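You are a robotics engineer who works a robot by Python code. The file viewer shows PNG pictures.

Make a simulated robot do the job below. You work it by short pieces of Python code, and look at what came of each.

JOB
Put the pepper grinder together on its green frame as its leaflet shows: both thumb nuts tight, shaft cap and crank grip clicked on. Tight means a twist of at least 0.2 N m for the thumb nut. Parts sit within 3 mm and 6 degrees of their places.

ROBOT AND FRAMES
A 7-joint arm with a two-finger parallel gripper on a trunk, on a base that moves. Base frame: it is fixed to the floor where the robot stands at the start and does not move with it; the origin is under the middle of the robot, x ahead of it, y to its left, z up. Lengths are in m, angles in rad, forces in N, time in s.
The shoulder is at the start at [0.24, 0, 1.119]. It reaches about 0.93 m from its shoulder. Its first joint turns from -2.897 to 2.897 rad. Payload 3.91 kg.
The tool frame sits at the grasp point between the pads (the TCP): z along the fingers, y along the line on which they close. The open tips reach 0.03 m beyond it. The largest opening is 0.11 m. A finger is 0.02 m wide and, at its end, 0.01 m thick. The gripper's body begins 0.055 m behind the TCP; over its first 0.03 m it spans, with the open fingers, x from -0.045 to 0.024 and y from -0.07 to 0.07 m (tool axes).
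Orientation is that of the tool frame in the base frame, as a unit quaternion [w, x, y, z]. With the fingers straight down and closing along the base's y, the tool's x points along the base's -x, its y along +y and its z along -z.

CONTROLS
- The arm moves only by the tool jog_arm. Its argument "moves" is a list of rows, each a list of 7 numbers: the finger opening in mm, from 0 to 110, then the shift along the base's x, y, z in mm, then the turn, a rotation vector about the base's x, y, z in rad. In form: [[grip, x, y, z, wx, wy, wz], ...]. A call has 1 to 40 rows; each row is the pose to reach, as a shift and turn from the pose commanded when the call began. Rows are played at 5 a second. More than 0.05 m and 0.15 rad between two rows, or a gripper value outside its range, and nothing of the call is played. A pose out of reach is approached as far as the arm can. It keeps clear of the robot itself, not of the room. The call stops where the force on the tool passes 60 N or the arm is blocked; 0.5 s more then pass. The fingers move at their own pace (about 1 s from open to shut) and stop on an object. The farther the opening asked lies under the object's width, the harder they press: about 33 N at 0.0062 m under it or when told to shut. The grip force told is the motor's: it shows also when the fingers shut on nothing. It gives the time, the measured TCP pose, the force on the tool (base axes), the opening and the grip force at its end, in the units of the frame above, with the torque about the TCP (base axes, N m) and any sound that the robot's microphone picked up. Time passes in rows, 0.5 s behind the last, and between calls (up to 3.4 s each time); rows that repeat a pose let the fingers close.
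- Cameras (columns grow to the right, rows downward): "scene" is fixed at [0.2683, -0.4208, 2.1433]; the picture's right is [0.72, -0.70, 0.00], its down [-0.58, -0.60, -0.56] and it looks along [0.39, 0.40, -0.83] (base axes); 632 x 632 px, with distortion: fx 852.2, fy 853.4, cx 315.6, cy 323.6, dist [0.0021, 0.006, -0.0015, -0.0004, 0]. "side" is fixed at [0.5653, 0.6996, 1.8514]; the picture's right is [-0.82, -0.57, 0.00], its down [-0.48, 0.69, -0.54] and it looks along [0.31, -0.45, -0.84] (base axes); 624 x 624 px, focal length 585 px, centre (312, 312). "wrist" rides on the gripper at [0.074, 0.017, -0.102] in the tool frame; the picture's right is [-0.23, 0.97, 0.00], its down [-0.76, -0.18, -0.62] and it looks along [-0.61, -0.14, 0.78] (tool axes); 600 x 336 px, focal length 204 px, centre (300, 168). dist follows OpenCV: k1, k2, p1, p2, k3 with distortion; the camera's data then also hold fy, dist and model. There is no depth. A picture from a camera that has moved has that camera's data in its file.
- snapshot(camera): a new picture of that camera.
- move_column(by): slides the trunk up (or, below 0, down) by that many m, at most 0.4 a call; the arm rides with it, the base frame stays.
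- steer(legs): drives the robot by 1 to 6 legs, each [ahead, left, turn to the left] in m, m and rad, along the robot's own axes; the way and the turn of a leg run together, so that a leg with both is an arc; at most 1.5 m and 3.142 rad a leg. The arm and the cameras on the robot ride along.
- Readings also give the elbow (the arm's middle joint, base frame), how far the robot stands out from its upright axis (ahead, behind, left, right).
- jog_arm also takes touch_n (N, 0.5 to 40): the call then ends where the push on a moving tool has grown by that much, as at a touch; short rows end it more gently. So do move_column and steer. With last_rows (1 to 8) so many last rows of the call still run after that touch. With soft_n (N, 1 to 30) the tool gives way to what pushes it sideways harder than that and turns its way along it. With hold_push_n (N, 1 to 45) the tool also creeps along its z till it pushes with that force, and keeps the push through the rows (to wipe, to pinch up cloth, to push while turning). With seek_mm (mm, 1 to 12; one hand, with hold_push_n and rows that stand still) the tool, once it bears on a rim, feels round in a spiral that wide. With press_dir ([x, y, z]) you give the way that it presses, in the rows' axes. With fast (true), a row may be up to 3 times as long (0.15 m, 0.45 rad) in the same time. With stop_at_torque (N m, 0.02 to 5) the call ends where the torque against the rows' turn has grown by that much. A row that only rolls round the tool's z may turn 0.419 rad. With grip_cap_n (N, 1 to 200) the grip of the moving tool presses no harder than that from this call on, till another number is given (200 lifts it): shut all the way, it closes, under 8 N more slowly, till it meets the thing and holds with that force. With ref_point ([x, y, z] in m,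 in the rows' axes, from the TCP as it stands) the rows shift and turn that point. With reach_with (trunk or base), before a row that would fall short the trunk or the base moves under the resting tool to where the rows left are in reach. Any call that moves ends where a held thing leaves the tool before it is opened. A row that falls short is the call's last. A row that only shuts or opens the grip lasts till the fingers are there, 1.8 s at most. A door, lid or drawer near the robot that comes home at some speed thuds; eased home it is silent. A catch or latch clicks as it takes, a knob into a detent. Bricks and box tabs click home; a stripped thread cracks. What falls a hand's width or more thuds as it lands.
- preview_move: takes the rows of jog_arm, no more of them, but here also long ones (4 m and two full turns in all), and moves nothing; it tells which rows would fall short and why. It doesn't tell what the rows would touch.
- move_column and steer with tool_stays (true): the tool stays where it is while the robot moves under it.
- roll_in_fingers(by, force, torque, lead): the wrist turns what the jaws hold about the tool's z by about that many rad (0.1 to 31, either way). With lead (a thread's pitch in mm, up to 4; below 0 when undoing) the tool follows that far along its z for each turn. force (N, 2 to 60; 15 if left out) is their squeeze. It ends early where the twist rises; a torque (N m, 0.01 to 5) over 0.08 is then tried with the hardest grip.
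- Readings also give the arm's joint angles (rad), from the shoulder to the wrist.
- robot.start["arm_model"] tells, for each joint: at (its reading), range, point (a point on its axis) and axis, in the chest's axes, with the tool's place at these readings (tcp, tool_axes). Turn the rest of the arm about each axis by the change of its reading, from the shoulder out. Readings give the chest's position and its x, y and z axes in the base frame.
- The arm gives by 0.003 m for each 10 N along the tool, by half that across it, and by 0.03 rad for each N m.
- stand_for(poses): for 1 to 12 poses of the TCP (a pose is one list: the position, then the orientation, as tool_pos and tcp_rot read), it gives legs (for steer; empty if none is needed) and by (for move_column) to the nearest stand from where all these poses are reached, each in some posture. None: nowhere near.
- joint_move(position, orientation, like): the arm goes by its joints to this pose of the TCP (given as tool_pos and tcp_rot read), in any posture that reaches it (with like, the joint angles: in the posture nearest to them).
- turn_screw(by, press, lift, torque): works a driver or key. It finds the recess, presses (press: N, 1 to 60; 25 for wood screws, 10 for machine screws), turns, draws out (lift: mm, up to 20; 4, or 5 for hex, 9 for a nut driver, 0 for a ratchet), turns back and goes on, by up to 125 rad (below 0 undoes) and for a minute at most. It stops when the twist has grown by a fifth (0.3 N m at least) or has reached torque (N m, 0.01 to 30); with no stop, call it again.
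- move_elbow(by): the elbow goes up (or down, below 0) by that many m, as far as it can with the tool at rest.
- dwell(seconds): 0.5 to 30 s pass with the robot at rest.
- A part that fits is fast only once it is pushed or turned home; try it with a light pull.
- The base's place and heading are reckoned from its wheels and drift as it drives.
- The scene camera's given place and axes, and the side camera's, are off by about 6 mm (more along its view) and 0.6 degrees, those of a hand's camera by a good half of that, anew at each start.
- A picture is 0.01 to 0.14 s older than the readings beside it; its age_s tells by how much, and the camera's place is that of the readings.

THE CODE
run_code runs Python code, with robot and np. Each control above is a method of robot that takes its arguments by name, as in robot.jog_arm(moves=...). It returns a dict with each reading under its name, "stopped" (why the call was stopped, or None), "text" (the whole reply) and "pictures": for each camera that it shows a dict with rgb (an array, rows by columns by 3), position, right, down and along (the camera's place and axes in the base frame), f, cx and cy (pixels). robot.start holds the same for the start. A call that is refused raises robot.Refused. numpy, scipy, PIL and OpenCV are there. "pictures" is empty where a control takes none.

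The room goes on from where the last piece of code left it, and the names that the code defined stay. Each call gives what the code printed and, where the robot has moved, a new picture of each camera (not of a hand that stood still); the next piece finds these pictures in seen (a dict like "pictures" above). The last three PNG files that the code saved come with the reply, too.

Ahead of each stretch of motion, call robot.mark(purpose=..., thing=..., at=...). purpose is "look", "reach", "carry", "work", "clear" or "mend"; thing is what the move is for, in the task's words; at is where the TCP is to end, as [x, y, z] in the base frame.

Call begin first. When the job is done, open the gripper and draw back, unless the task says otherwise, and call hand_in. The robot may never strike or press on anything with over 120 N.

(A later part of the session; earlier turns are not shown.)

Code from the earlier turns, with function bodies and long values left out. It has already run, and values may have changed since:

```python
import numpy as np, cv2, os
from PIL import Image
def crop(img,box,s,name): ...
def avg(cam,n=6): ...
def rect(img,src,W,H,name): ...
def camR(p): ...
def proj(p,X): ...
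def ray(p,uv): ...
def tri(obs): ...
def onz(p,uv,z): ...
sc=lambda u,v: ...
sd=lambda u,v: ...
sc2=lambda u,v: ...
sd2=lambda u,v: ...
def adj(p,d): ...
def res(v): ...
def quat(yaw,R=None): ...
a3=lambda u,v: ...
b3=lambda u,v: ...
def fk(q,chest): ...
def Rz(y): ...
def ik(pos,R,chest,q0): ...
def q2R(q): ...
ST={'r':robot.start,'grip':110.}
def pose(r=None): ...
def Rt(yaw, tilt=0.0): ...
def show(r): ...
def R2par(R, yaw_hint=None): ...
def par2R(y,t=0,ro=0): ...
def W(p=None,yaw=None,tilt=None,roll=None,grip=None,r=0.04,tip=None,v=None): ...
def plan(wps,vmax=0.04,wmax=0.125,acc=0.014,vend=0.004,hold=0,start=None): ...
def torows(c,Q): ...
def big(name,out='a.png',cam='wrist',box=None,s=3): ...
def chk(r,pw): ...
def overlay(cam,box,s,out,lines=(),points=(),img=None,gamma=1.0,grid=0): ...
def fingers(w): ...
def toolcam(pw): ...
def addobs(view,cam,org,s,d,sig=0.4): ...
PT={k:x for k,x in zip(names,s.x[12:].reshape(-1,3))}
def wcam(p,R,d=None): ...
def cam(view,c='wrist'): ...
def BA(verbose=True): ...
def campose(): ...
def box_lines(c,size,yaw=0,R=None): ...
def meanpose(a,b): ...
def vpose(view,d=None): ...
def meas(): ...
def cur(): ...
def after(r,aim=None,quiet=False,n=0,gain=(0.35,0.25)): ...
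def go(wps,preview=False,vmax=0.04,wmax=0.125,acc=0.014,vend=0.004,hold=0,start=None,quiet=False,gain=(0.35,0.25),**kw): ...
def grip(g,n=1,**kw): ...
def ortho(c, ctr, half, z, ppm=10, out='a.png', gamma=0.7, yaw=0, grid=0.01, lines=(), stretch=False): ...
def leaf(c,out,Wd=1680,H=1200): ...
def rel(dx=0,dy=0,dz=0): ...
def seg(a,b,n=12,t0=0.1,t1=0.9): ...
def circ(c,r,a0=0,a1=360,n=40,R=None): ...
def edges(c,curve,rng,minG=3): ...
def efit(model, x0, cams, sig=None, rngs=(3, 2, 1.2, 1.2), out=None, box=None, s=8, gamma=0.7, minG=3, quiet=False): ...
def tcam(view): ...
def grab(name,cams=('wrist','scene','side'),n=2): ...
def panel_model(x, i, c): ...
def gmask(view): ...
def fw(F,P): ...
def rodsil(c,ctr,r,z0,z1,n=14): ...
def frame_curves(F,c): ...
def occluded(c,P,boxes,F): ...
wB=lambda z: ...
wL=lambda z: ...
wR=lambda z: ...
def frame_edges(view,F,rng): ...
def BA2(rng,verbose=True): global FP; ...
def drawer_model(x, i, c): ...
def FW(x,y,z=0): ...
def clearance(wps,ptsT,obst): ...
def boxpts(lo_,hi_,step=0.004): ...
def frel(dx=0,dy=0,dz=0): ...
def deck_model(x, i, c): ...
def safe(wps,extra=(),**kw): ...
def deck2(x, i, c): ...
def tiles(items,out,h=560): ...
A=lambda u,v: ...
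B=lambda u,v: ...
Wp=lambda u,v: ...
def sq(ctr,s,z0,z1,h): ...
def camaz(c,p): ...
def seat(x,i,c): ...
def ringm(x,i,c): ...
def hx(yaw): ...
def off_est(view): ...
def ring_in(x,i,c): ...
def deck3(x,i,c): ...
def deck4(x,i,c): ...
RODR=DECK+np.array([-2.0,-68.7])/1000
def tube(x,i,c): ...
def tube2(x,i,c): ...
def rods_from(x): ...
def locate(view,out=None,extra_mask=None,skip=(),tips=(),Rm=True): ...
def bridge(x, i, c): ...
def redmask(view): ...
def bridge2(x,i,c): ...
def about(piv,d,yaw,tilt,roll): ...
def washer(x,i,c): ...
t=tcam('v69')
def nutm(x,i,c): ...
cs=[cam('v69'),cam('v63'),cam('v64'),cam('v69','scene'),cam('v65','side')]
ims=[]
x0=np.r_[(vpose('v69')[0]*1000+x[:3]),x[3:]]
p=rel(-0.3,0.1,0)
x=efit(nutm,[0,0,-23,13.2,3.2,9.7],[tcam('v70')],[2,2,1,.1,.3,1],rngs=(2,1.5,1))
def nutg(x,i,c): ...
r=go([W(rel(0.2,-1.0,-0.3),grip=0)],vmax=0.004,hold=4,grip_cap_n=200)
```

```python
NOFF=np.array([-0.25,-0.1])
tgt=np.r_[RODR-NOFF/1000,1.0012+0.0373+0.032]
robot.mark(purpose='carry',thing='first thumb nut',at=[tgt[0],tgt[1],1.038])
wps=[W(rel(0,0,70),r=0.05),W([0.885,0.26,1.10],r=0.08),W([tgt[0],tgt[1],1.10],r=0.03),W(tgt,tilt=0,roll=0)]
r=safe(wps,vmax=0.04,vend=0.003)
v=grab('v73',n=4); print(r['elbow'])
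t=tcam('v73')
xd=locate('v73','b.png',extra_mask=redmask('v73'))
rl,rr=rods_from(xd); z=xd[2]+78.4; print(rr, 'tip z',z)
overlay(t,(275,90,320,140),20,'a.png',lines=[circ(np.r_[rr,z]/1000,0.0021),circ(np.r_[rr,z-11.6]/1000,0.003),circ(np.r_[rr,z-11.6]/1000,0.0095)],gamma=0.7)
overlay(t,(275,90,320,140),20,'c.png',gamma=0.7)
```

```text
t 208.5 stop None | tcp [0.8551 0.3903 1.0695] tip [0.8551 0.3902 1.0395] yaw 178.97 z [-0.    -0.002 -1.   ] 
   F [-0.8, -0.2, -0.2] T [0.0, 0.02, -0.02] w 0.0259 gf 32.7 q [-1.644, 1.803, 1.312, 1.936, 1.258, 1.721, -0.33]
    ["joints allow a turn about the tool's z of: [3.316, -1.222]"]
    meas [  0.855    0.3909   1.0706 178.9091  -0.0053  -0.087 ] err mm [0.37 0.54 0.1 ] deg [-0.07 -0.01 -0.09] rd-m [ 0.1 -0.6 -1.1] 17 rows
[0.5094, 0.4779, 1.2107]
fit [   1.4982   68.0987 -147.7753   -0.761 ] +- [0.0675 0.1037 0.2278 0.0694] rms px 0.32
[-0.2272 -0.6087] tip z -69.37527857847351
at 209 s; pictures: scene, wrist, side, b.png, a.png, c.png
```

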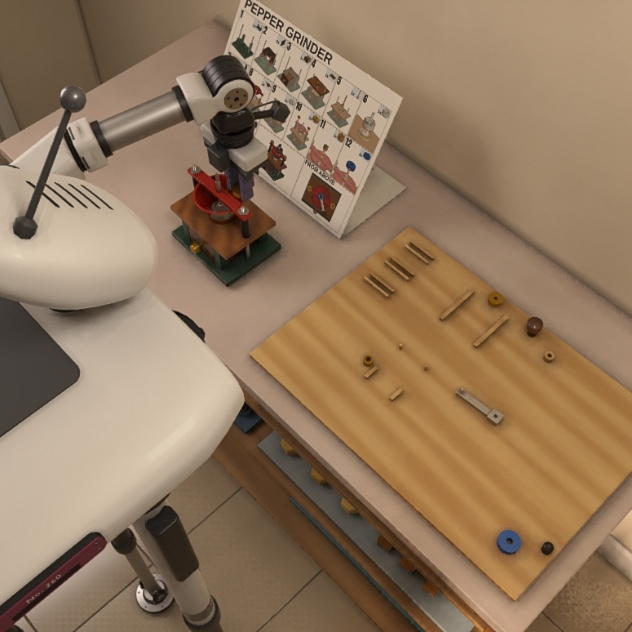

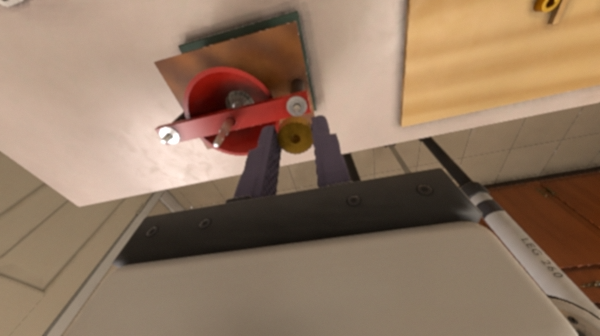

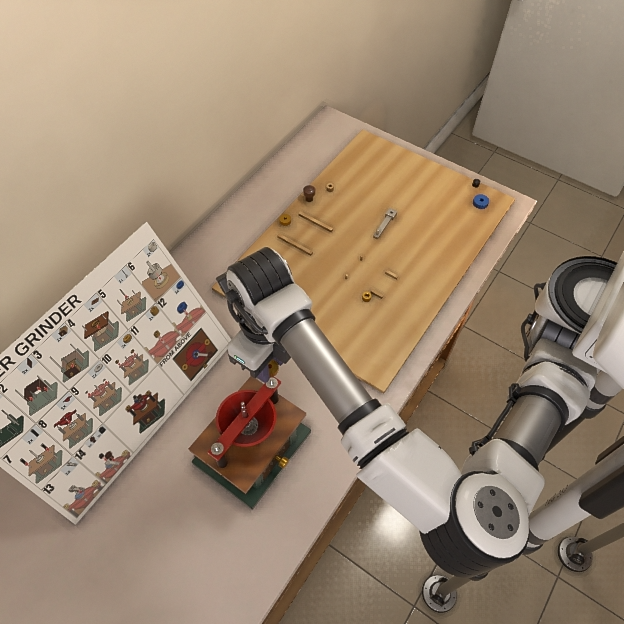

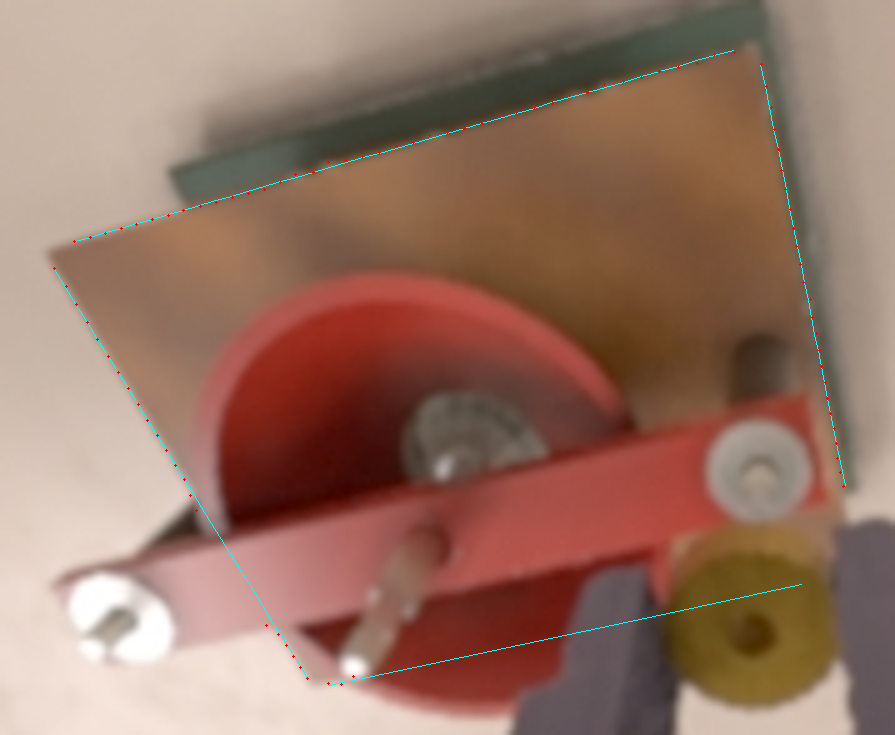

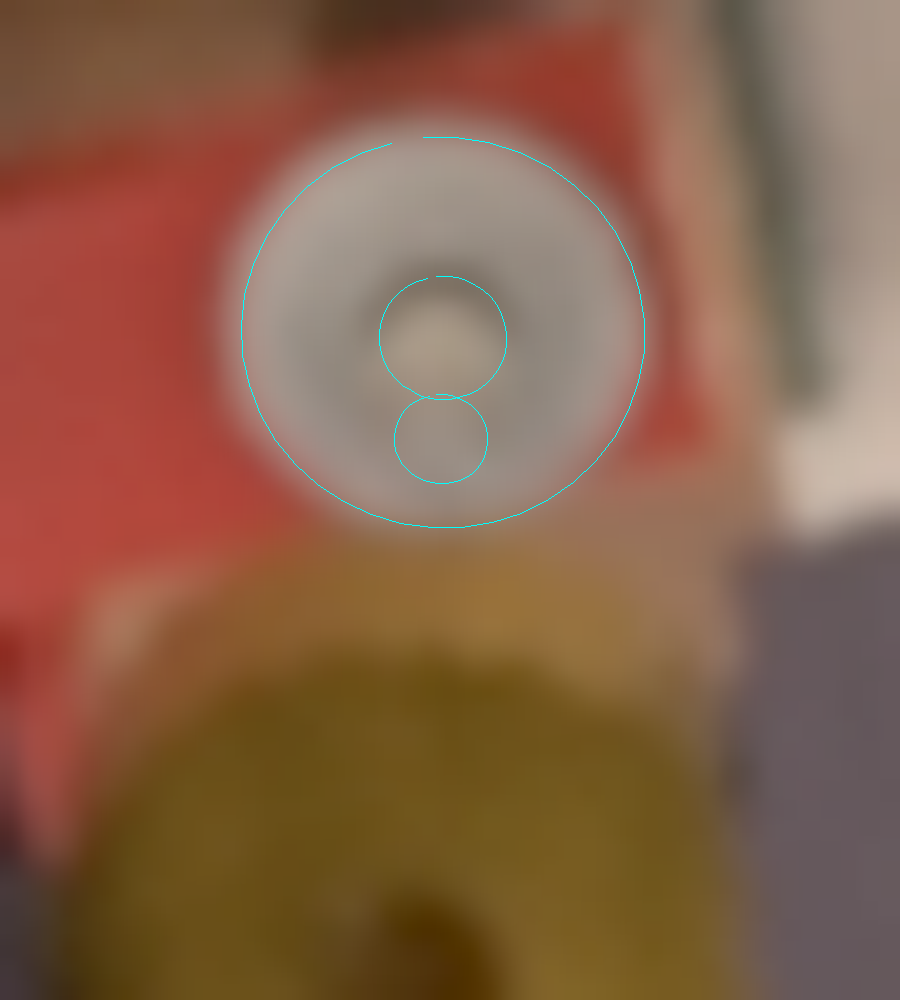

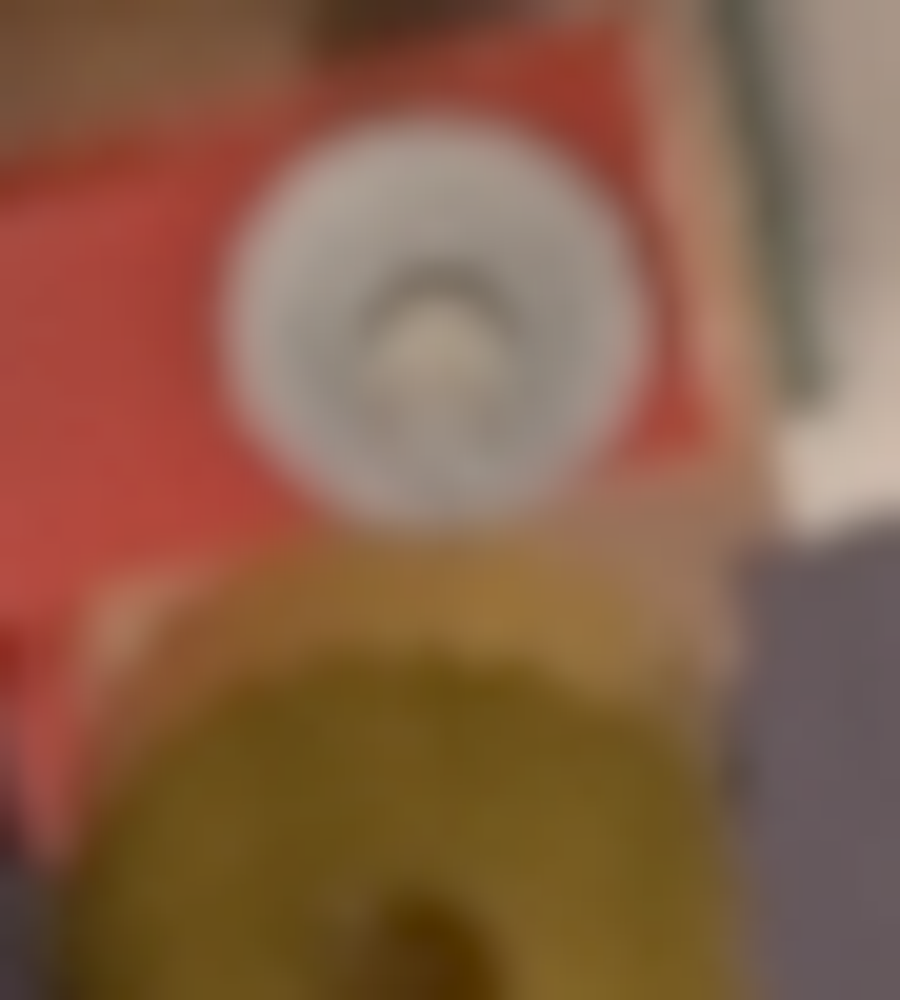

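```python
r=go([W(rel(0.2,-0.15,-30))],vmax=0.012,vend=0.002)
v=grab('v74',cams=('wrist',),n=3)
xd=locate('v74',None,extra_mask=redmask('v74'))
rl,rr=rods_from(xd); z=xd[2]+78.4; print(rr+[0.2,0.35], 'tip z',z)
```

```text
t 209.5 stop None | tcp [0.8554 0.3909 1.0401] tip [0.8554 0.3909 1.0101] yaw 178.97 z [ 0. -0. -1.] 
   F [0.3, 0.1, -0.3] T [0.01, 0.01, 0.01] w 0.0259 gf 32.8 q [-1.649, 1.766, 1.365, 1.969, 1.309, 1.681, -0.337]
    ["joints allow a turn about the tool's z of: [3.316, -1.745]"]
    meas [  0.8549   0.3911   1.0402 178.9207   0.0111  -0.0033] err mm [-0.03  0.68 -0.3 ] deg [-0.04  0.01  0.02] rd-m [ 0.5 -0.2 -0.1] 3 rows
fit [   1.5235   67.3401 -117.2705   -0.7595] +- [0.0623 0.1014 0.1946 0.0646] rms px 0.34
[-0.0001 -1.0174] tip z -38.87048618736314
at 210 s; pictures: scene, wrist, side
```

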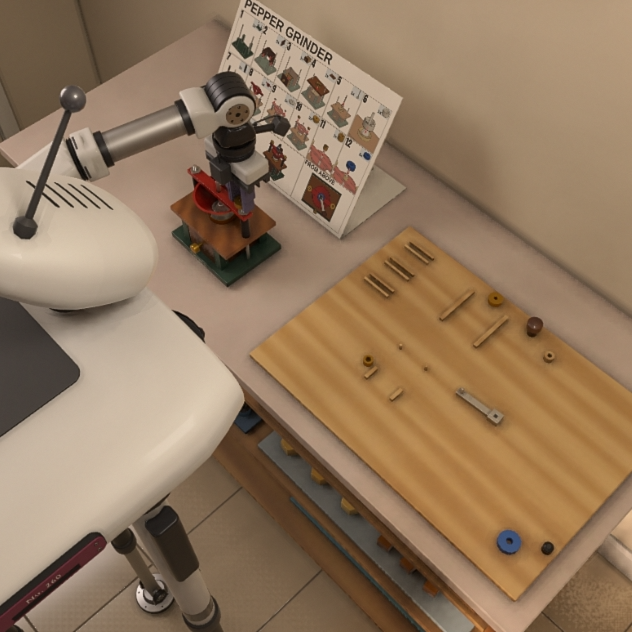

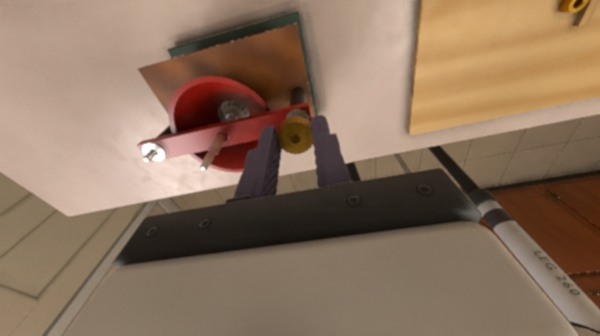

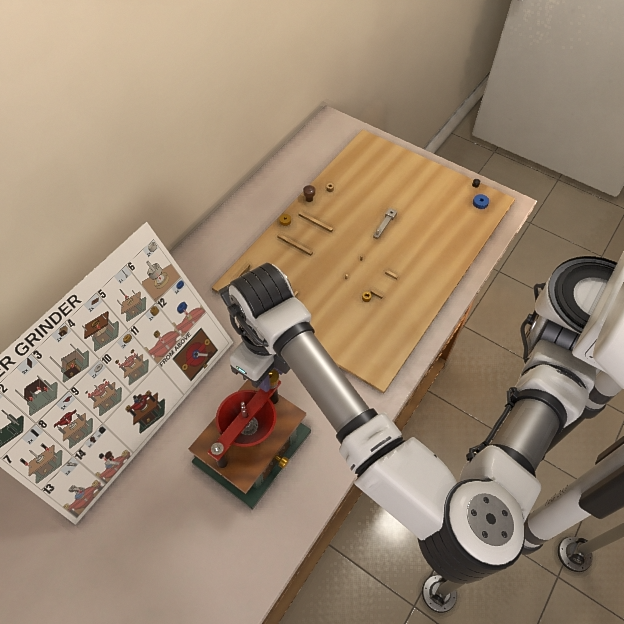

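```python
r=go([W(rel(0.2,-0.85,-0.4),r=0.0004,v=0.001),W(rel(0.2,-0.85,-3),r=0.001,v=0.001),W(rel(0.2,-0.85,-13))],vmax=0.002,vend=0.0015,touch_n=4)
v=grab('v75',cams=('wrist',),n=3)
xd=locate('v75',None,extra_mask=redmask('v75'))
rl,rr=rods_from(xd); z=xd[2]+78.4; print(rr+[0.2,0.35], 'tip z',z)
xn=efit(nutg,[-0.25,0,-23.2,13.2,3.2],[tcam('v75')],[2,2,0.3,.1,.3],rngs=(2,1.5,1))
overlay(tcam('v75'),(265,100,330,160),16,'b.png',gamma=0.7)
```

```text
t 212.0 stop stopped in row 9: the force on the tool changed by as much as was asked; the commanded pose now lies on the row's line, as far along as the tool got | tcp [0.8551 0.39   1.0307] tip [0.8551 0.3899 1.0007] yaw 178.97 z [-0.    -0.002 -1.   ] 
   F [0.0, 1.1, 0.0] T [-0.02, 0.01, 0.01] w 0.0259 gf 33.4 q [-1.651, 1.754, 1.382, 1.981, 1.326, 1.667, -0.342]
    ["joints allow a turn about the tool's z of: [3.316, -1.92]", "stopped in row 9: the force on the tool changed by as much as was asked; the commanded pose now lies on the row's line, as far along as the tool got"]
    meas [  0.8545   0.39     1.0301 178.9401  -0.0142  -0.068 ] err mm [-0.67  0.16  2.64] deg [-0.01 -0.02 -0.05] rd-m [0.6 0.  0.6] 9 rows
fit [   1.5871   68.0954 -106.7867   -0.7904] +- [0.0588 0.1031 0.1984 0.065 ] rms px 0.31
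[ 0.0264 -0.2612] tip z -28.386709127773244
fit [ -0.6767   0.2008 -23.2308  13.023    3.322 ] +- [0.1865 0.1215 0.3036 0.0726 0.1062] rms px 0.30
at 212 s; pictures: scene, wrist, side, b.png
```

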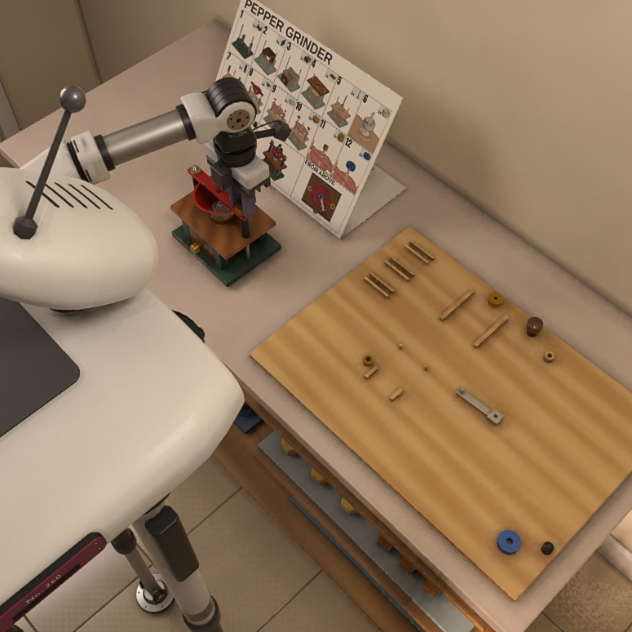

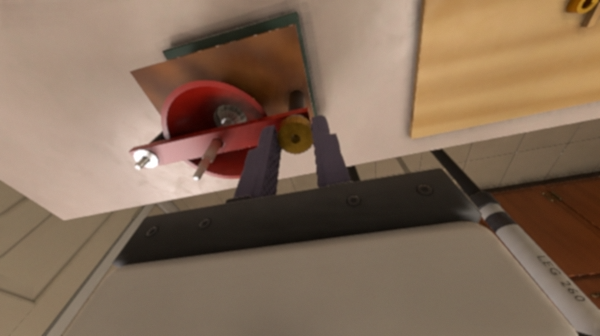

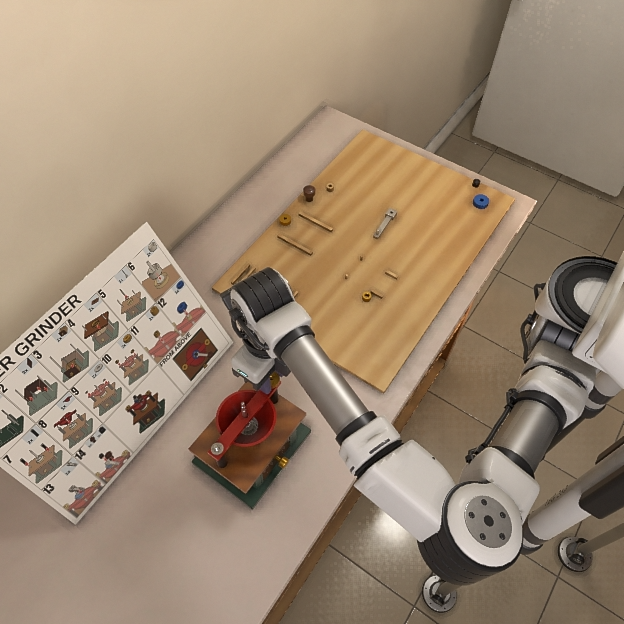

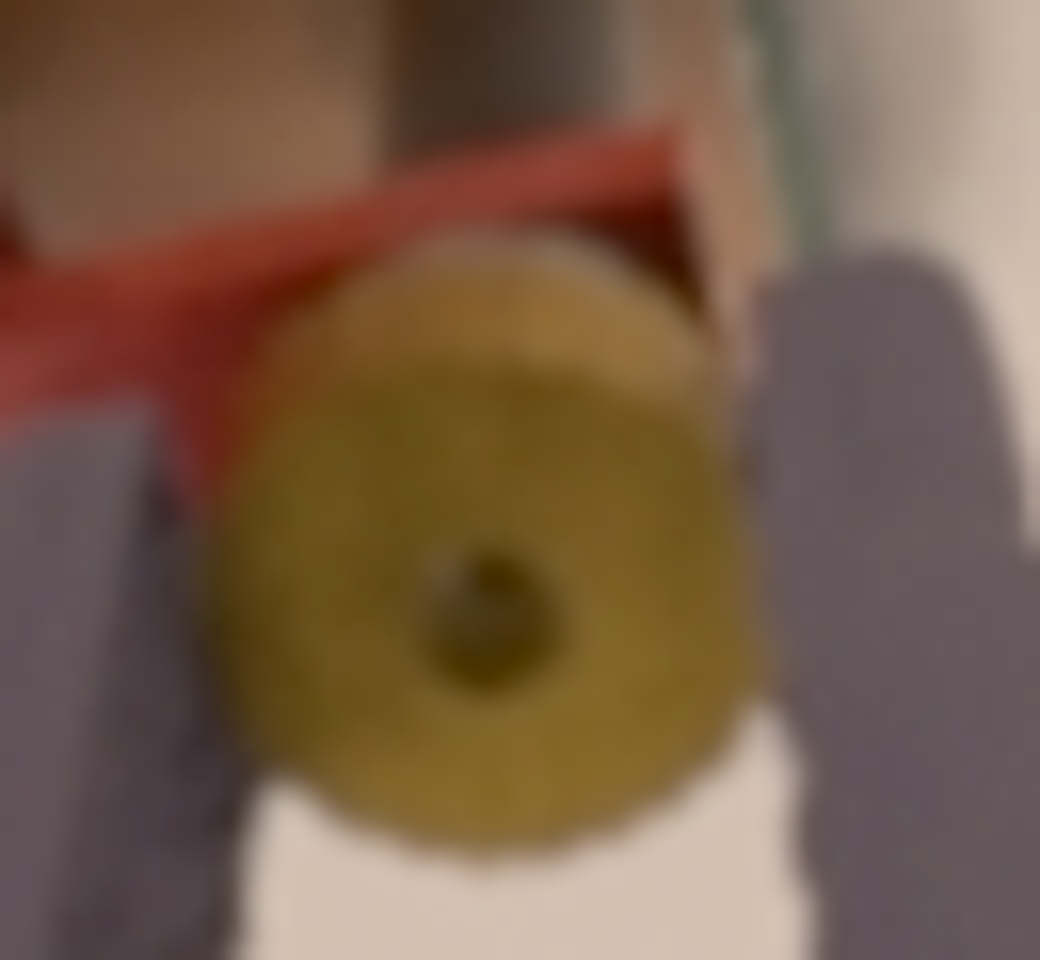

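```python
robot.mark(purpose='work',thing='first thumb nut',at=list(rel(0,0,-2.7)))
r=robot.roll_in_fingers(by=25,force=15,torque=0.3,lead=1.0)
print(r['text'])
ST['grip']=r['width']*1000
after(r)
v=grab('v76',n=3)
overlay(tcam('v76'),(255,90,340,170),12,'b.png',gamma=0.7)
```

```text
time: 271.3
tool_pos: [0.8557, 0.3903, 1.0288]
tcp_rot: [-0.007, -0.078, 0.997, 0.0]
contact_force: [0.1, -0.5, 0.4]
mean force: [-0.06, 0.05, -0.09]
torque: [-0.01, 0.0, 0.02]
width: 0.0415
gripper_force: 0.0
joint angles: [-1.613, 1.618, 1.302, 1.976, 1.412, 1.81, 2.597]
elbow: [0.5188, 0.4925, 1.1486]
trunk travel left (down, up): [-0.635, 0.048]
robot x, y, heading: [0.2576, 0.1302, -0.004]
stands out: [0.644, 0.34, 0.424, 0.34]
chest position: [0.4019, 0.1298, 1.1191]
chest axes: [[1.0, -0.0009, 0.0], [0.0009, 1.0, 0.0], [0.0, 0.0, 1.0]]
fingers rolled: 18.675
strokes: 7
t 271.3 stop None | tcp [0.8557 0.3903 1.0288] tip [0.8553 0.3903 0.9988] yaw 8.95 z [-0.014  -0.0011 -0.9999] 
   F [0.1, -0.5, 0.4] T [-0.01, 0.0, 0.02] w 0.0415 gf 0.0 q [-1.613, 1.618, 1.302, 1.976, 1.412, 1.81, 2.597]
    ['mean force: [-0.06, 0.05, -0.09]', 'fingers rolled: 18.675', 'strokes: 7']
    meas [ 0.8553  0.3895  1.0282  8.8978  0.8118 -0.0463]  rd-m [0.4 0.8 0.6] 0 rows
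at 271 s; pictures: scene, wrist, side, b.png
```

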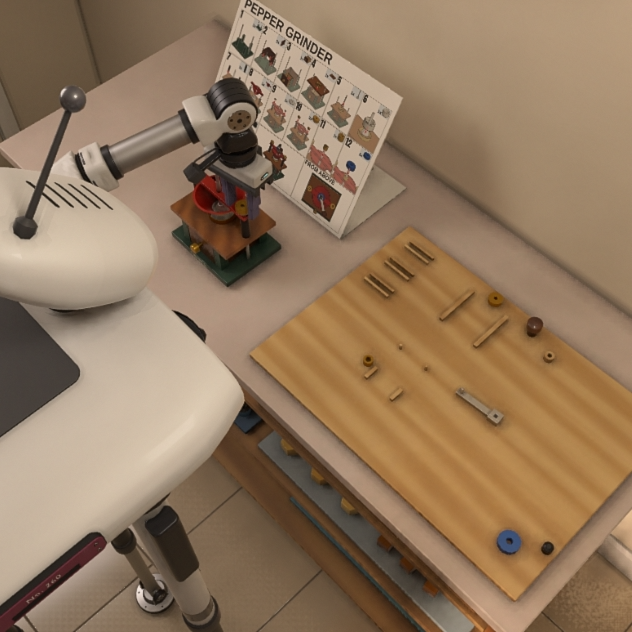

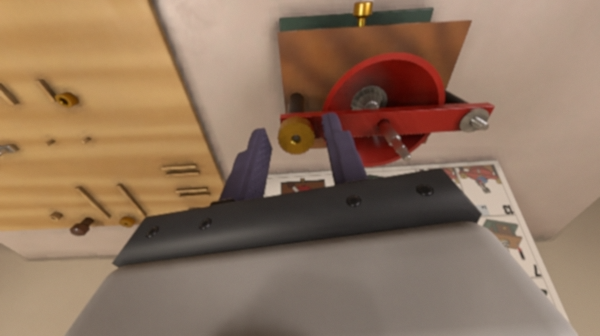

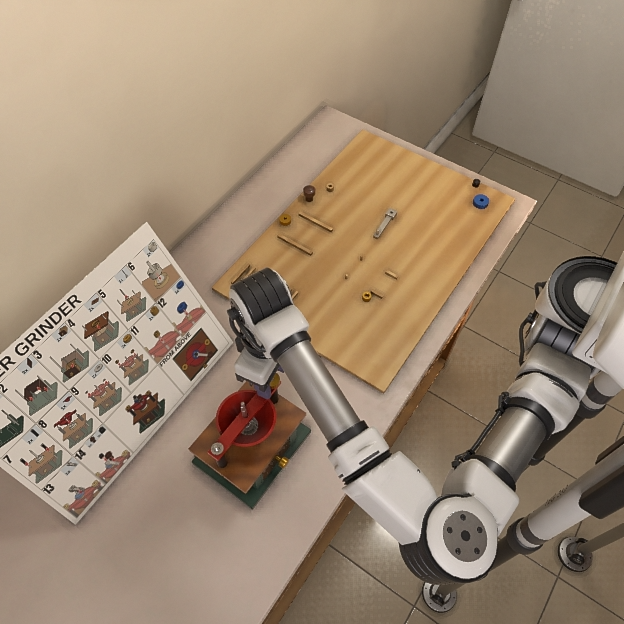

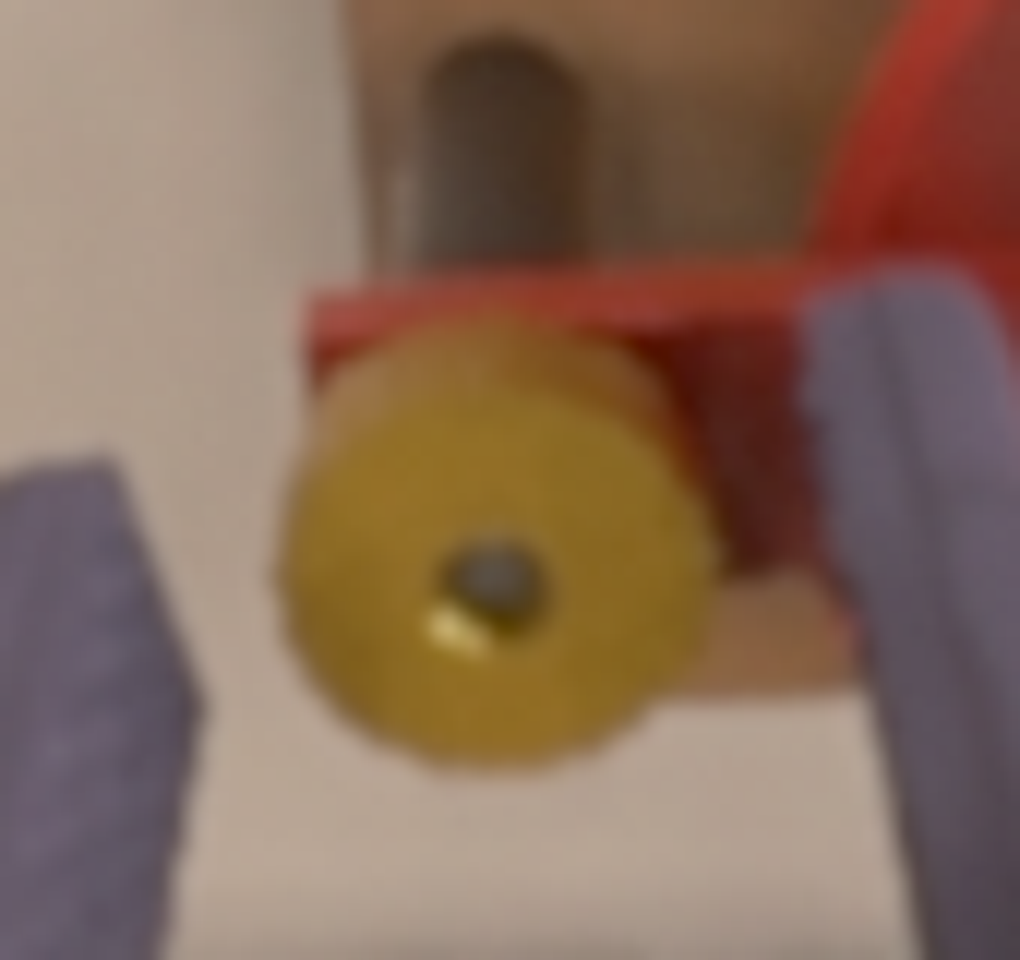

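```python
print({k:v for k,v in r.items() if k not in('pictures','text')})
t=tcam('v76')
xd=locate('v76','b.png',extra_mask=redmask('v76'))
rl,rr=rods_from(xd); z=xd[2]+78.4; print(rr+[0.2,0.35], 'tip z',z)
xn=efit(nutm,[0,0,-24,13.2,3.2,9.7],[t],[2,2,2,.05,.3,.2],rngs=(2,1.5,1),out='a.png',s=14)
# height over the scene/side cameras, before and after
for vw in ('v75','v76'):
    pass
ims=[overlay(cam(vw,c),b,12,None,gamma=0.8) for c,b in (('scene',(222,188,268,234)),('side',(250,362,296,408))) for vw in ('v75','v76')]
O=Image.new('RGB',(1104,1104))
for k,I in enumerate(ims): O.paste(I,((k%2)*552,(k//2)*552))
O.save('c.png')
```

```text
{'stopped': None, 'time': 271.3, 'tool_pos': [0.8557, 0.3903, 1.0288], 'tcp_rot': [-0.007, -0.078, 0.997, 0.0], 'contact_force': [0.1, -0.5, 0.4], 'mean force': [-0.06, 0.05, -0.09], 'torque': [-0.01, 0.0, 0.02], 'width': 0.0415, 'gripper_force': 0.0, 'joint angles': [-1.613, 1.618, 1.302, 1.976, 1.412, 1.81, 2.597], 'elbow': [0.5188, 0.4925, 1.1486], 'trunk travel left (down, up)': [-0.635, 0.048], 'robot x, y, heading': [0.2576, 0.1302, -0.004], 'stands out': [0.644, 0.34, 0.424, 0.34], 'chest position': [0.4019, 0.1298, 1.1191], 'chest axes': [[1.0, -0.0009, 0.0], [0.0009, 1.0, 0.0], [0.0, 0.0, 1.0]], 'fingers rolled': 18.675, 'strokes': 7}
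fit [   2.6151   68.6582 -105.3284   -1.2286] +- [0.0682 0.0896 0.1619 0.0736] rms px 0.28
[0.5291 0.3172] tip z -26.928381887389293
fit [  0.2268   0.333  -22.6168  13.205    3.3102   9.6865] +- [0.3901 0.0827 0.6735 0.0499 0.0915 0.1854] rms px 0.33
Traceback (most recent call last):
  File "code111", line 9, in <module>
    ims=[overlay(cam(vw,c),b,12,None,gamma=0.8) for c,b in (('scene',(222,188,268,234)),('side',(250,362,296,408))) for vw in ('v75','v76')]
                 ~~~^^^^^^
  File "code16", line 32, in cam
    q['rgb']=VIEWS[view][c]['rgb']; return q
             ~~~~~~~~~~~^^^
KeyError: 'scene'
at 271 s; pictures: b.png, a.png
```

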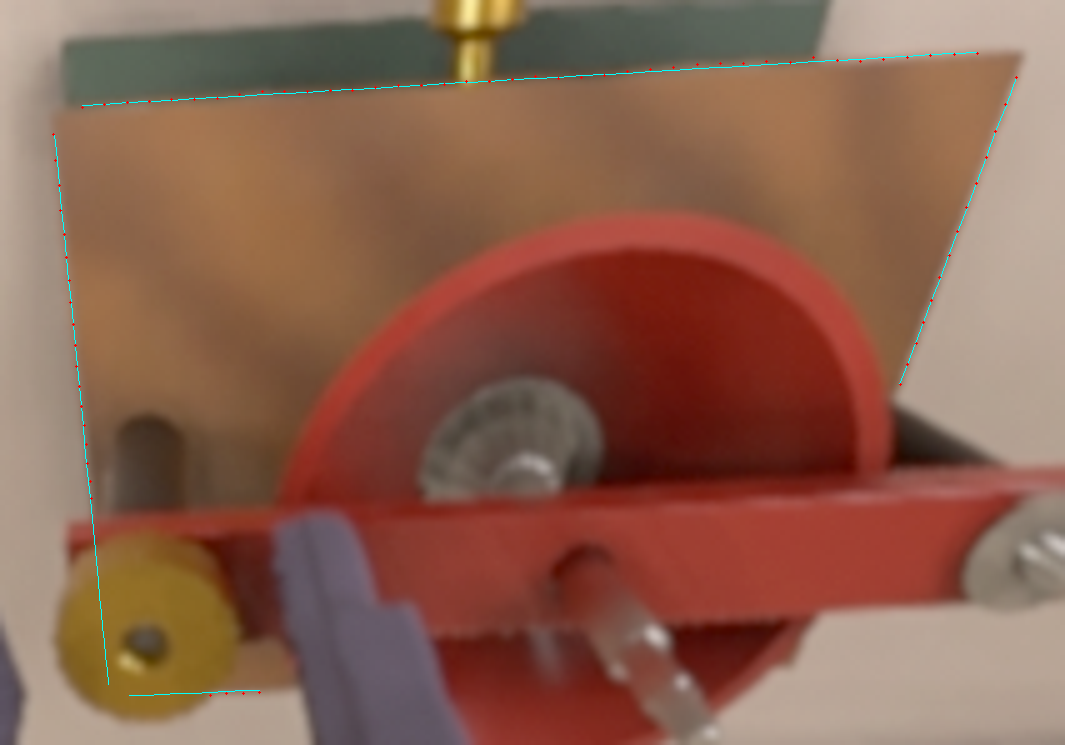

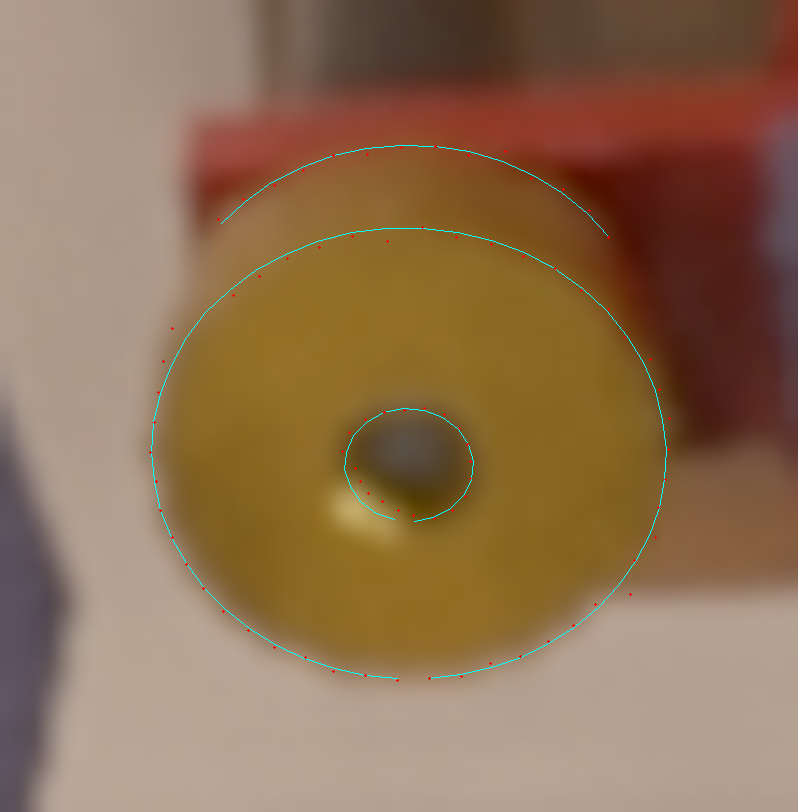

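```python
robot.mark(purpose='work',thing='first thumb nut',at=list(rel(0,0,-1)))
r=robot.roll_in_fingers(by=18,force=15,torque=0.3,lead=1.0)
print(r['text'])
ST['grip']=r['width']*1000
after(r,quiet=True); print(cur())
v=grab('v77',n=3)
overlay(tcam('v77'),(255,90,340,170),12,'b.png',gamma=0.7)
```

```text
time: 320.6
tool_pos: [0.856, 0.3903, 1.0275]
tcp_rot: [-0.006, -0.429, 0.904, 0.002]
contact_force: [-0.1, -0.9, -0.3]
mean force: [0.02, 0.03, -0.13]
torque: [0.01, 0.02, 0.0]
width: 0.0409
gripper_force: 0.1
joint angles: [-1.566, 1.478, 1.206, 1.974, 1.508, 1.955, 1.85]
elbow: [0.5369, 0.49, 1.0966]
trunk travel left (down, up): [-0.635, 0.047]
robot x, y, heading: [0.2576, 0.1302, -0.004]
stands out: [0.654, 0.34, 0.424, 0.34]
chest position: [0.4019, 0.1298, 1.1196]
chest axes: [[1.0, -0.0009, 0.0], [0.0009, 1.0, 0.0], [0.0, 0.0, 1.0]]
fingers rolled: 8.727
strokes: 5
stopped: the twist at the wrist rose to the torque asked for
[ 0.856   0.3904  1.0271 50.7538  0.5278 -0.5421 40.9   ]
at 321 s; pictures: scene, wrist, side, b.png
```

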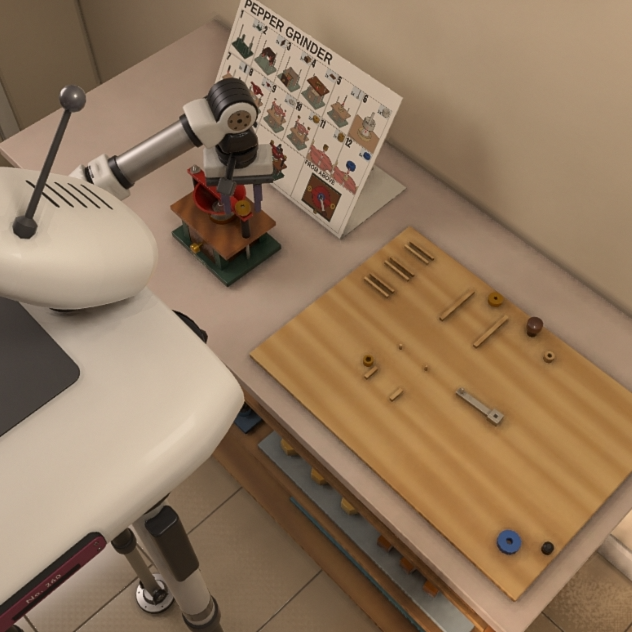

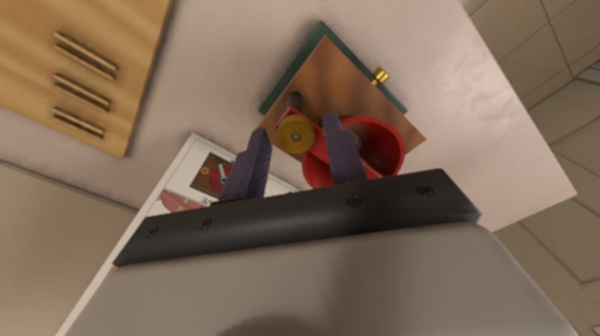

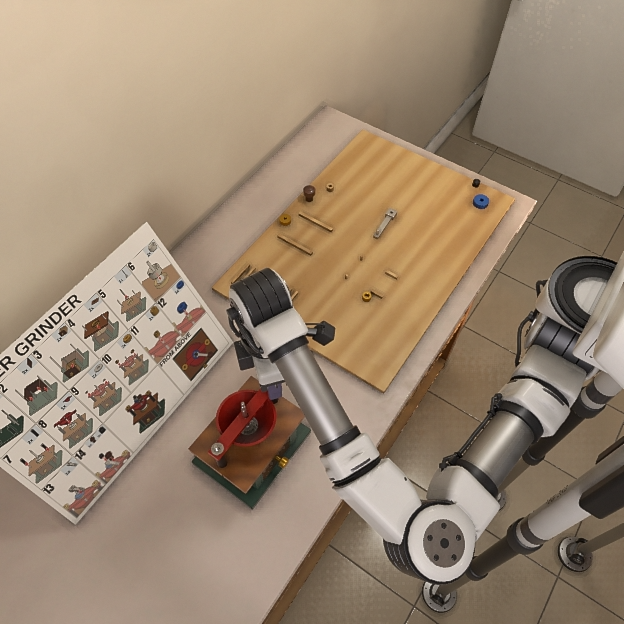

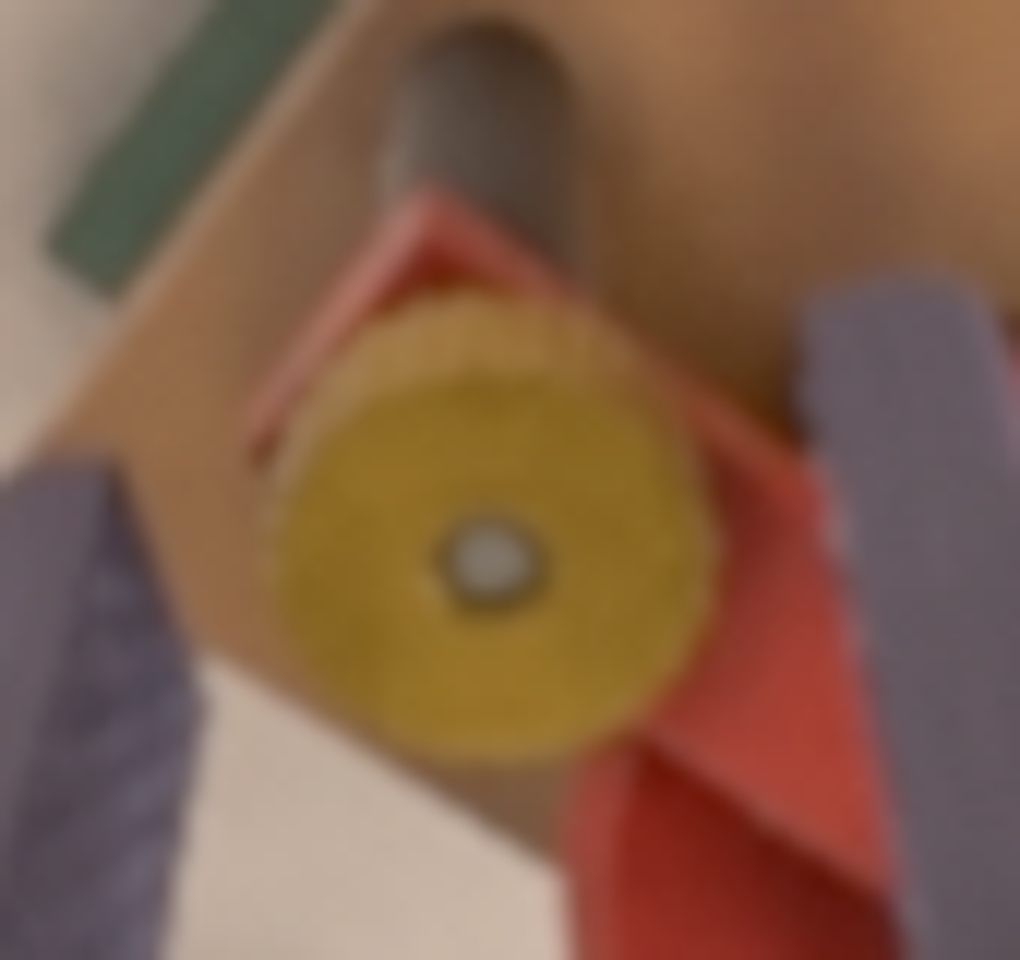

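```python
c=cam('v77','scene')
for uv in [(217,22),(400,150),(632,316)]:
    print(onz(c,uv,0.840))
t=tcam('v77')
xd=locate('v77',None,extra_mask=redmask('v77'))
xn=efit(nutm,[0,0,-24,13.2,3.2,9.7],[t],[2,2,2,.05,.3,.2],rngs=(2,1.5,1))
print('nut top over deck',xn[2]-xd[2], 'expected',(0.9896+0.014-0.9227)*1000)
print(PT)
```

```text
[1.2711 0.9816 0.84  ]
[1.2777 0.3938 0.84  ]
[ 1.2766 -0.187   0.84  ]
fit [   1.7231   68.1668 -104.3035   -1.2941] +- [0.0695 0.336  0.2923 0.0789] rms px 0.21
fit [ -0.9241   0.0639 -22.63    13.2065   2.8649  10.5888] +- [0.3492 0.2723 0.7585 0.0506 0.0938 0.3873] rms px 0.37
nut top over deck 81.67351871811204 expected 80.90000000000008
{'deckh1': array([ 0.9069, -0.2004,  0.8593]), 'deckh2': array([ 0.9192, -0.336 ,  0.8592]), 'deckc': array([ 0.9123, -0.268 ,  0.8689]), 'blue': array([ 0.7797, -0.3018,  0.8611]), 'cap': array([ 0.8155, -0.3486,  0.8602]), 'ring': array([ 0.7704, -0.2061,  0.8711]), 'washer1': array([ 0.8546, -0.1203,  0.8514]), 'crankhole': array([ 0.9302, -0.15  ,  0.8602]), 'crankpin': array([ 0.9246, -0.0801,  0.8664]), 'nutA': array([ 0.9711, -0.0601,  0.8629]), 'nutB': array([1.1145, 0.0036, 0.8629]), 'grip': array([ 1.1106, -0.0858,  0.8816]), 'shafttop': array([ 1.0877, -0.1396,  0.9617]), 'sp1': array([0.9182, 0.0555, 0.9067]), 'sp2': array([ 0.9184, -0.005 ,  0.9067]), 'bush': array([0.8562, 0.0749, 0.8613]), 'hopc': array([0.8377, 0.1661, 0.8912]), 'hop1': array([0.9057, 0.1681, 0.8909]), 'hop2': array([0.7698, 0.1639, 0.8909]), 'knob': array([0.7758, 0.0604, 0.8811]), 'board_c': array([ 0.7207, -0.3637,  0.8474]), 'rodL': array([0.8571, 0.5264, 1.0012]), 'rodR': array([0.8549, 0.3903, 1.0012]), 'rodLb': array([0.8578, 0.5269, 0.8542]), 'rodRb': array([0.855 , 0.3912, 0.8542]), 'fFL': array([0.7902, 0.5445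, 0.8509]), 'fFR': array([0.7882, 0.3759, 0.8509]), 'fBR': array([0.9214, 0.3736, 0.8509]), 'p1L': array([0.9883, 0.2164, 0.9087]), 'p1R': array([0.9884, 0.1338, 0.9086]), 'p2L': array([1.0424, 0.2166, 0.9087]), 'p2R': array([1.0428, 0.1345, 0.9086]), 'p3L': array([1.0973, 0.2175, 0.9087]), 'p3R': array([1.0978, 0.1344, 0.9085]), 'postFL': array([0.8082, 0.5085, 0.9117]), 'postFR': array([0.8069, 0.4121, 0.9134]), 'postBL': array([0.9066, 0.506 , 0.9136]), 'postBR': array([0.9058, 0.4092, 0.9127]), 'dr_a': array([ 0.7997, -0.0577,  0.8882]), 'dr_b': array([ 0.7286, -0.0501,  0.8881]), 'board_d': array([0.7179, 0.2335, 0.8475]), 'washer2': array([1.0152, 0.1537, 0.8516])}
at 321 s; pictures: none, as the robot has not moved
```

```python
n2=np.array(PT['nutB'])
robot.mark(purpose='reach',thing='second thumb nut',at=[n2[0],n2[1],0.886])
c=cur()
wps=[W([c[0],c[1],1.10],r=0.04),W([0.93,0.26,1.10],yaw=105,grip=38,tilt=0,roll=0,r=0.08),W([n2[0],n2[1],0.99],yaw=179,r=0.06),W([n2[0],n2[1],0.902])]
r=safe(wps,vmax=0.04,vend=0.004)
v=grab('v78',n=3); print(r['elbow'])
t=tcam('v78')
x=efit(nutm,[0,0,(0.863-meas()[2])*1000,13.2,3.2,9.7],[t],[2,2,0.5,.05,.3,.3],rngs=(2,1.5,1),out='b.png',s=14)
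```

```text
t 325.8 stop None | tcp [1.1129 0.0039 0.9018] tip [1.1129 0.0039 0.8718] yaw 179.08 z [ 0. -0. -1.] 
   F [-0.9, -0.4, 0.5] T [0.01, 0.0, 0.0] w 0.0381 gf 0.0 q [-0.398, 1.724, 1.829, 1.25, 1.337, 1.381, -0.792]
    ["joints allow a turn about the tool's z of: [3.665, -2.269]"]
    meas [  1.1127   0.0035   0.9017 179.0537  -0.0951  -0.0028] err mm [-1.77 -0.11 -0.33] deg [ 0.05 -0.1  -0.  ] rd-m [0.2 0.4 0.1] 24 rows
[0.8445, 0.2377, 1.1663]
fit [  0.7327  -0.2032 -38.5975  13.207    3.4314   9.8461] +- [0.2184 0.0898 0.432  0.0421 0.0669 0.2931] rms px 0.22
at 326 s; pictures: scene, wrist, side, b.png
```

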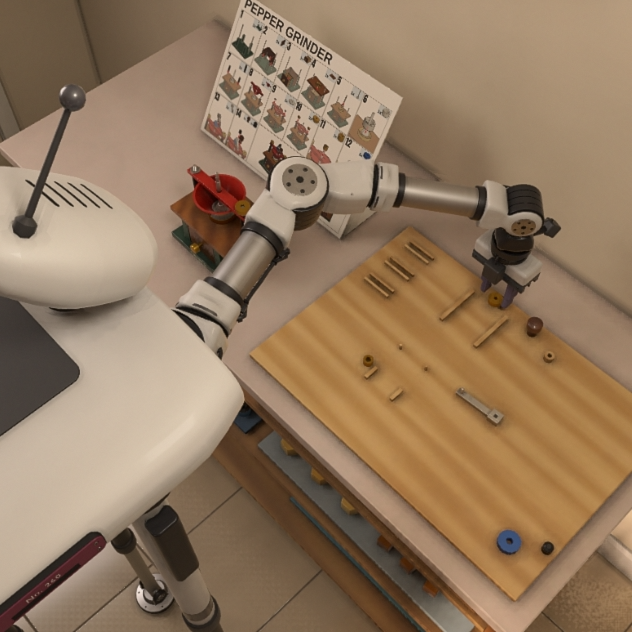

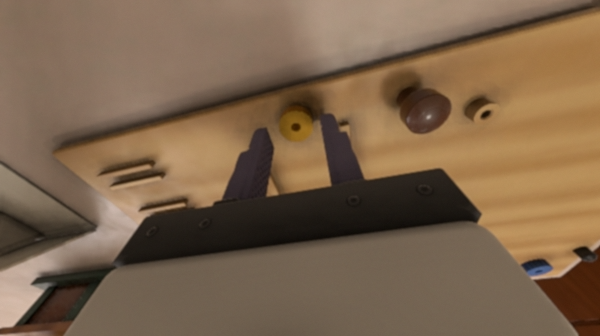

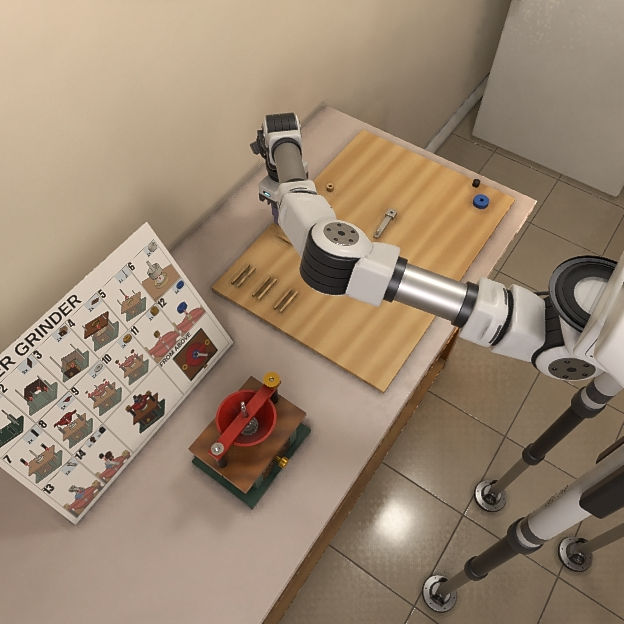

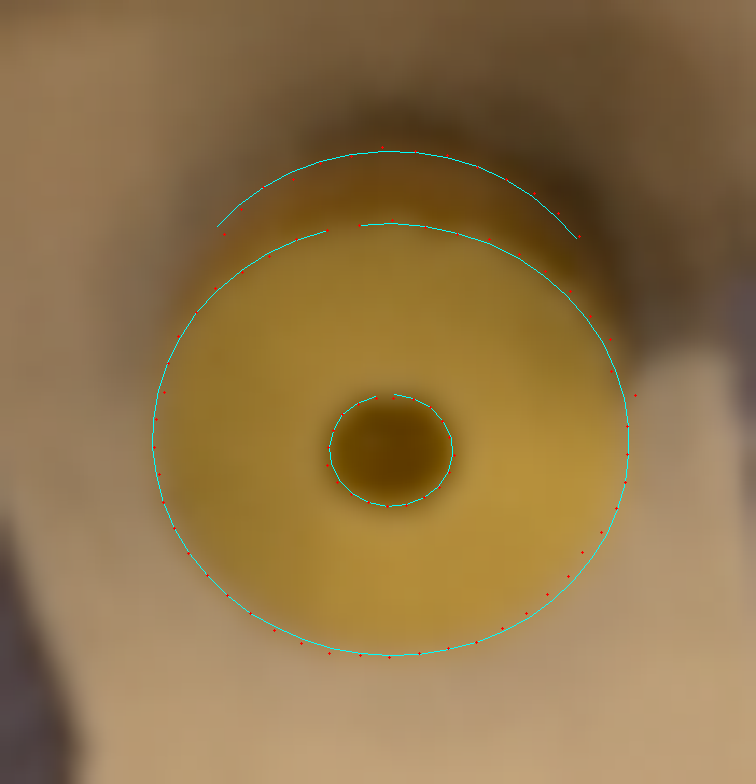

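```python
r=go([W(rel(0.6,-0.2,-15.4),tilt=0,roll=0,grip=32)],vmax=0.006,vend=0.002,touch_n=4)
v=grab('v79',cams=('wrist',),n=2)
x=efit(nutm,[0,0,(0.863-cur()[2])*1000,13.2,3.3,9.7],[tcam('v79')],[2,2,.5,.05,.3,.3],rngs=(2,1.5,1))
if not r['stopped'] and abs(x[0])<1.5 and abs(x[1])<1.5:
    r=go([W(rel(x[0]*0.8,x[1]*0.8,0),grip=0)],vmax=0.004,hold=4) if np.hypot(*x[:2])>0.5 else grip(0,1)
v=grab('v80',cams=('wrist',),n=3)
xn=efit(nutg,[0,0,(0.863-cur()[2])*1000,13.2,3.3],[tcam('v80')],[2,2,0.3,.05,.3],rngs=(2,1.5,1),out='a.png',s=14)
```

```text
t 326.9 stop None | tcp [1.1146 0.003  0.8866] tip [1.1146 0.003  0.8566] yaw 179.08 z [ 0. -0. -1.] 
   F [0.3, -0.5, 1.0] T [0.05, -0.01, -0.02] w 0.0322 gf 0.1 q [-0.391, 1.703, 1.843, 1.237, 1.351, 1.363, -0.789]
    ["joints allow a turn about the tool's z of: [3.665, -2.269]"]
    meas [  1.1146   0.003    0.8871 179.0359  -0.0898   0.0043] err mm [ 0.12 -0.38  0.58] deg [ 0.02 -0.09  0.  ] rd-m [-0.   0.  -0.5] 3 rows
fit [ -0.7179  -0.377  -22.6344  13.215    3.4469   9.8284] +- [0.4139 0.1312 0.7335 0.0564 0.0722 0.2457] rms px 0.30
t 328.2 stop None | tcp [1.1142 0.0036 0.8872] tip [1.1141 0.0036 0.8572] yaw 179.08 z [-0.002  0.    -1.   ] 
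   F [0.2, 0.0, 0.1] T [-0.02, 0.0, 0.04] w 0.0244 gf 32.4 q [-0.393, 1.703, 1.843, 1.243, 1.351, 1.361, -0.792]
    ['mean force: [-0.04, 0.18, -0.33]', "joints allow a turn about the tool's z of: [3.665, -2.269]"]
    meas [  1.114    0.0034   0.8868 179.02    -0.134   -0.0002] err mm [0.03 0.51 0.16] deg [ 0.   -0.11 -0.  ] rd-m [0.2 0.2 0.4] 5 rows
fit [ -1.3786   0.1043 -23.6609  13.331    3.4671] +- [0.204  0.0966 0.3367 0.087  0.0653] rms px 0.21
at 328 s; pictures: scene, wrist, side, a.png
```

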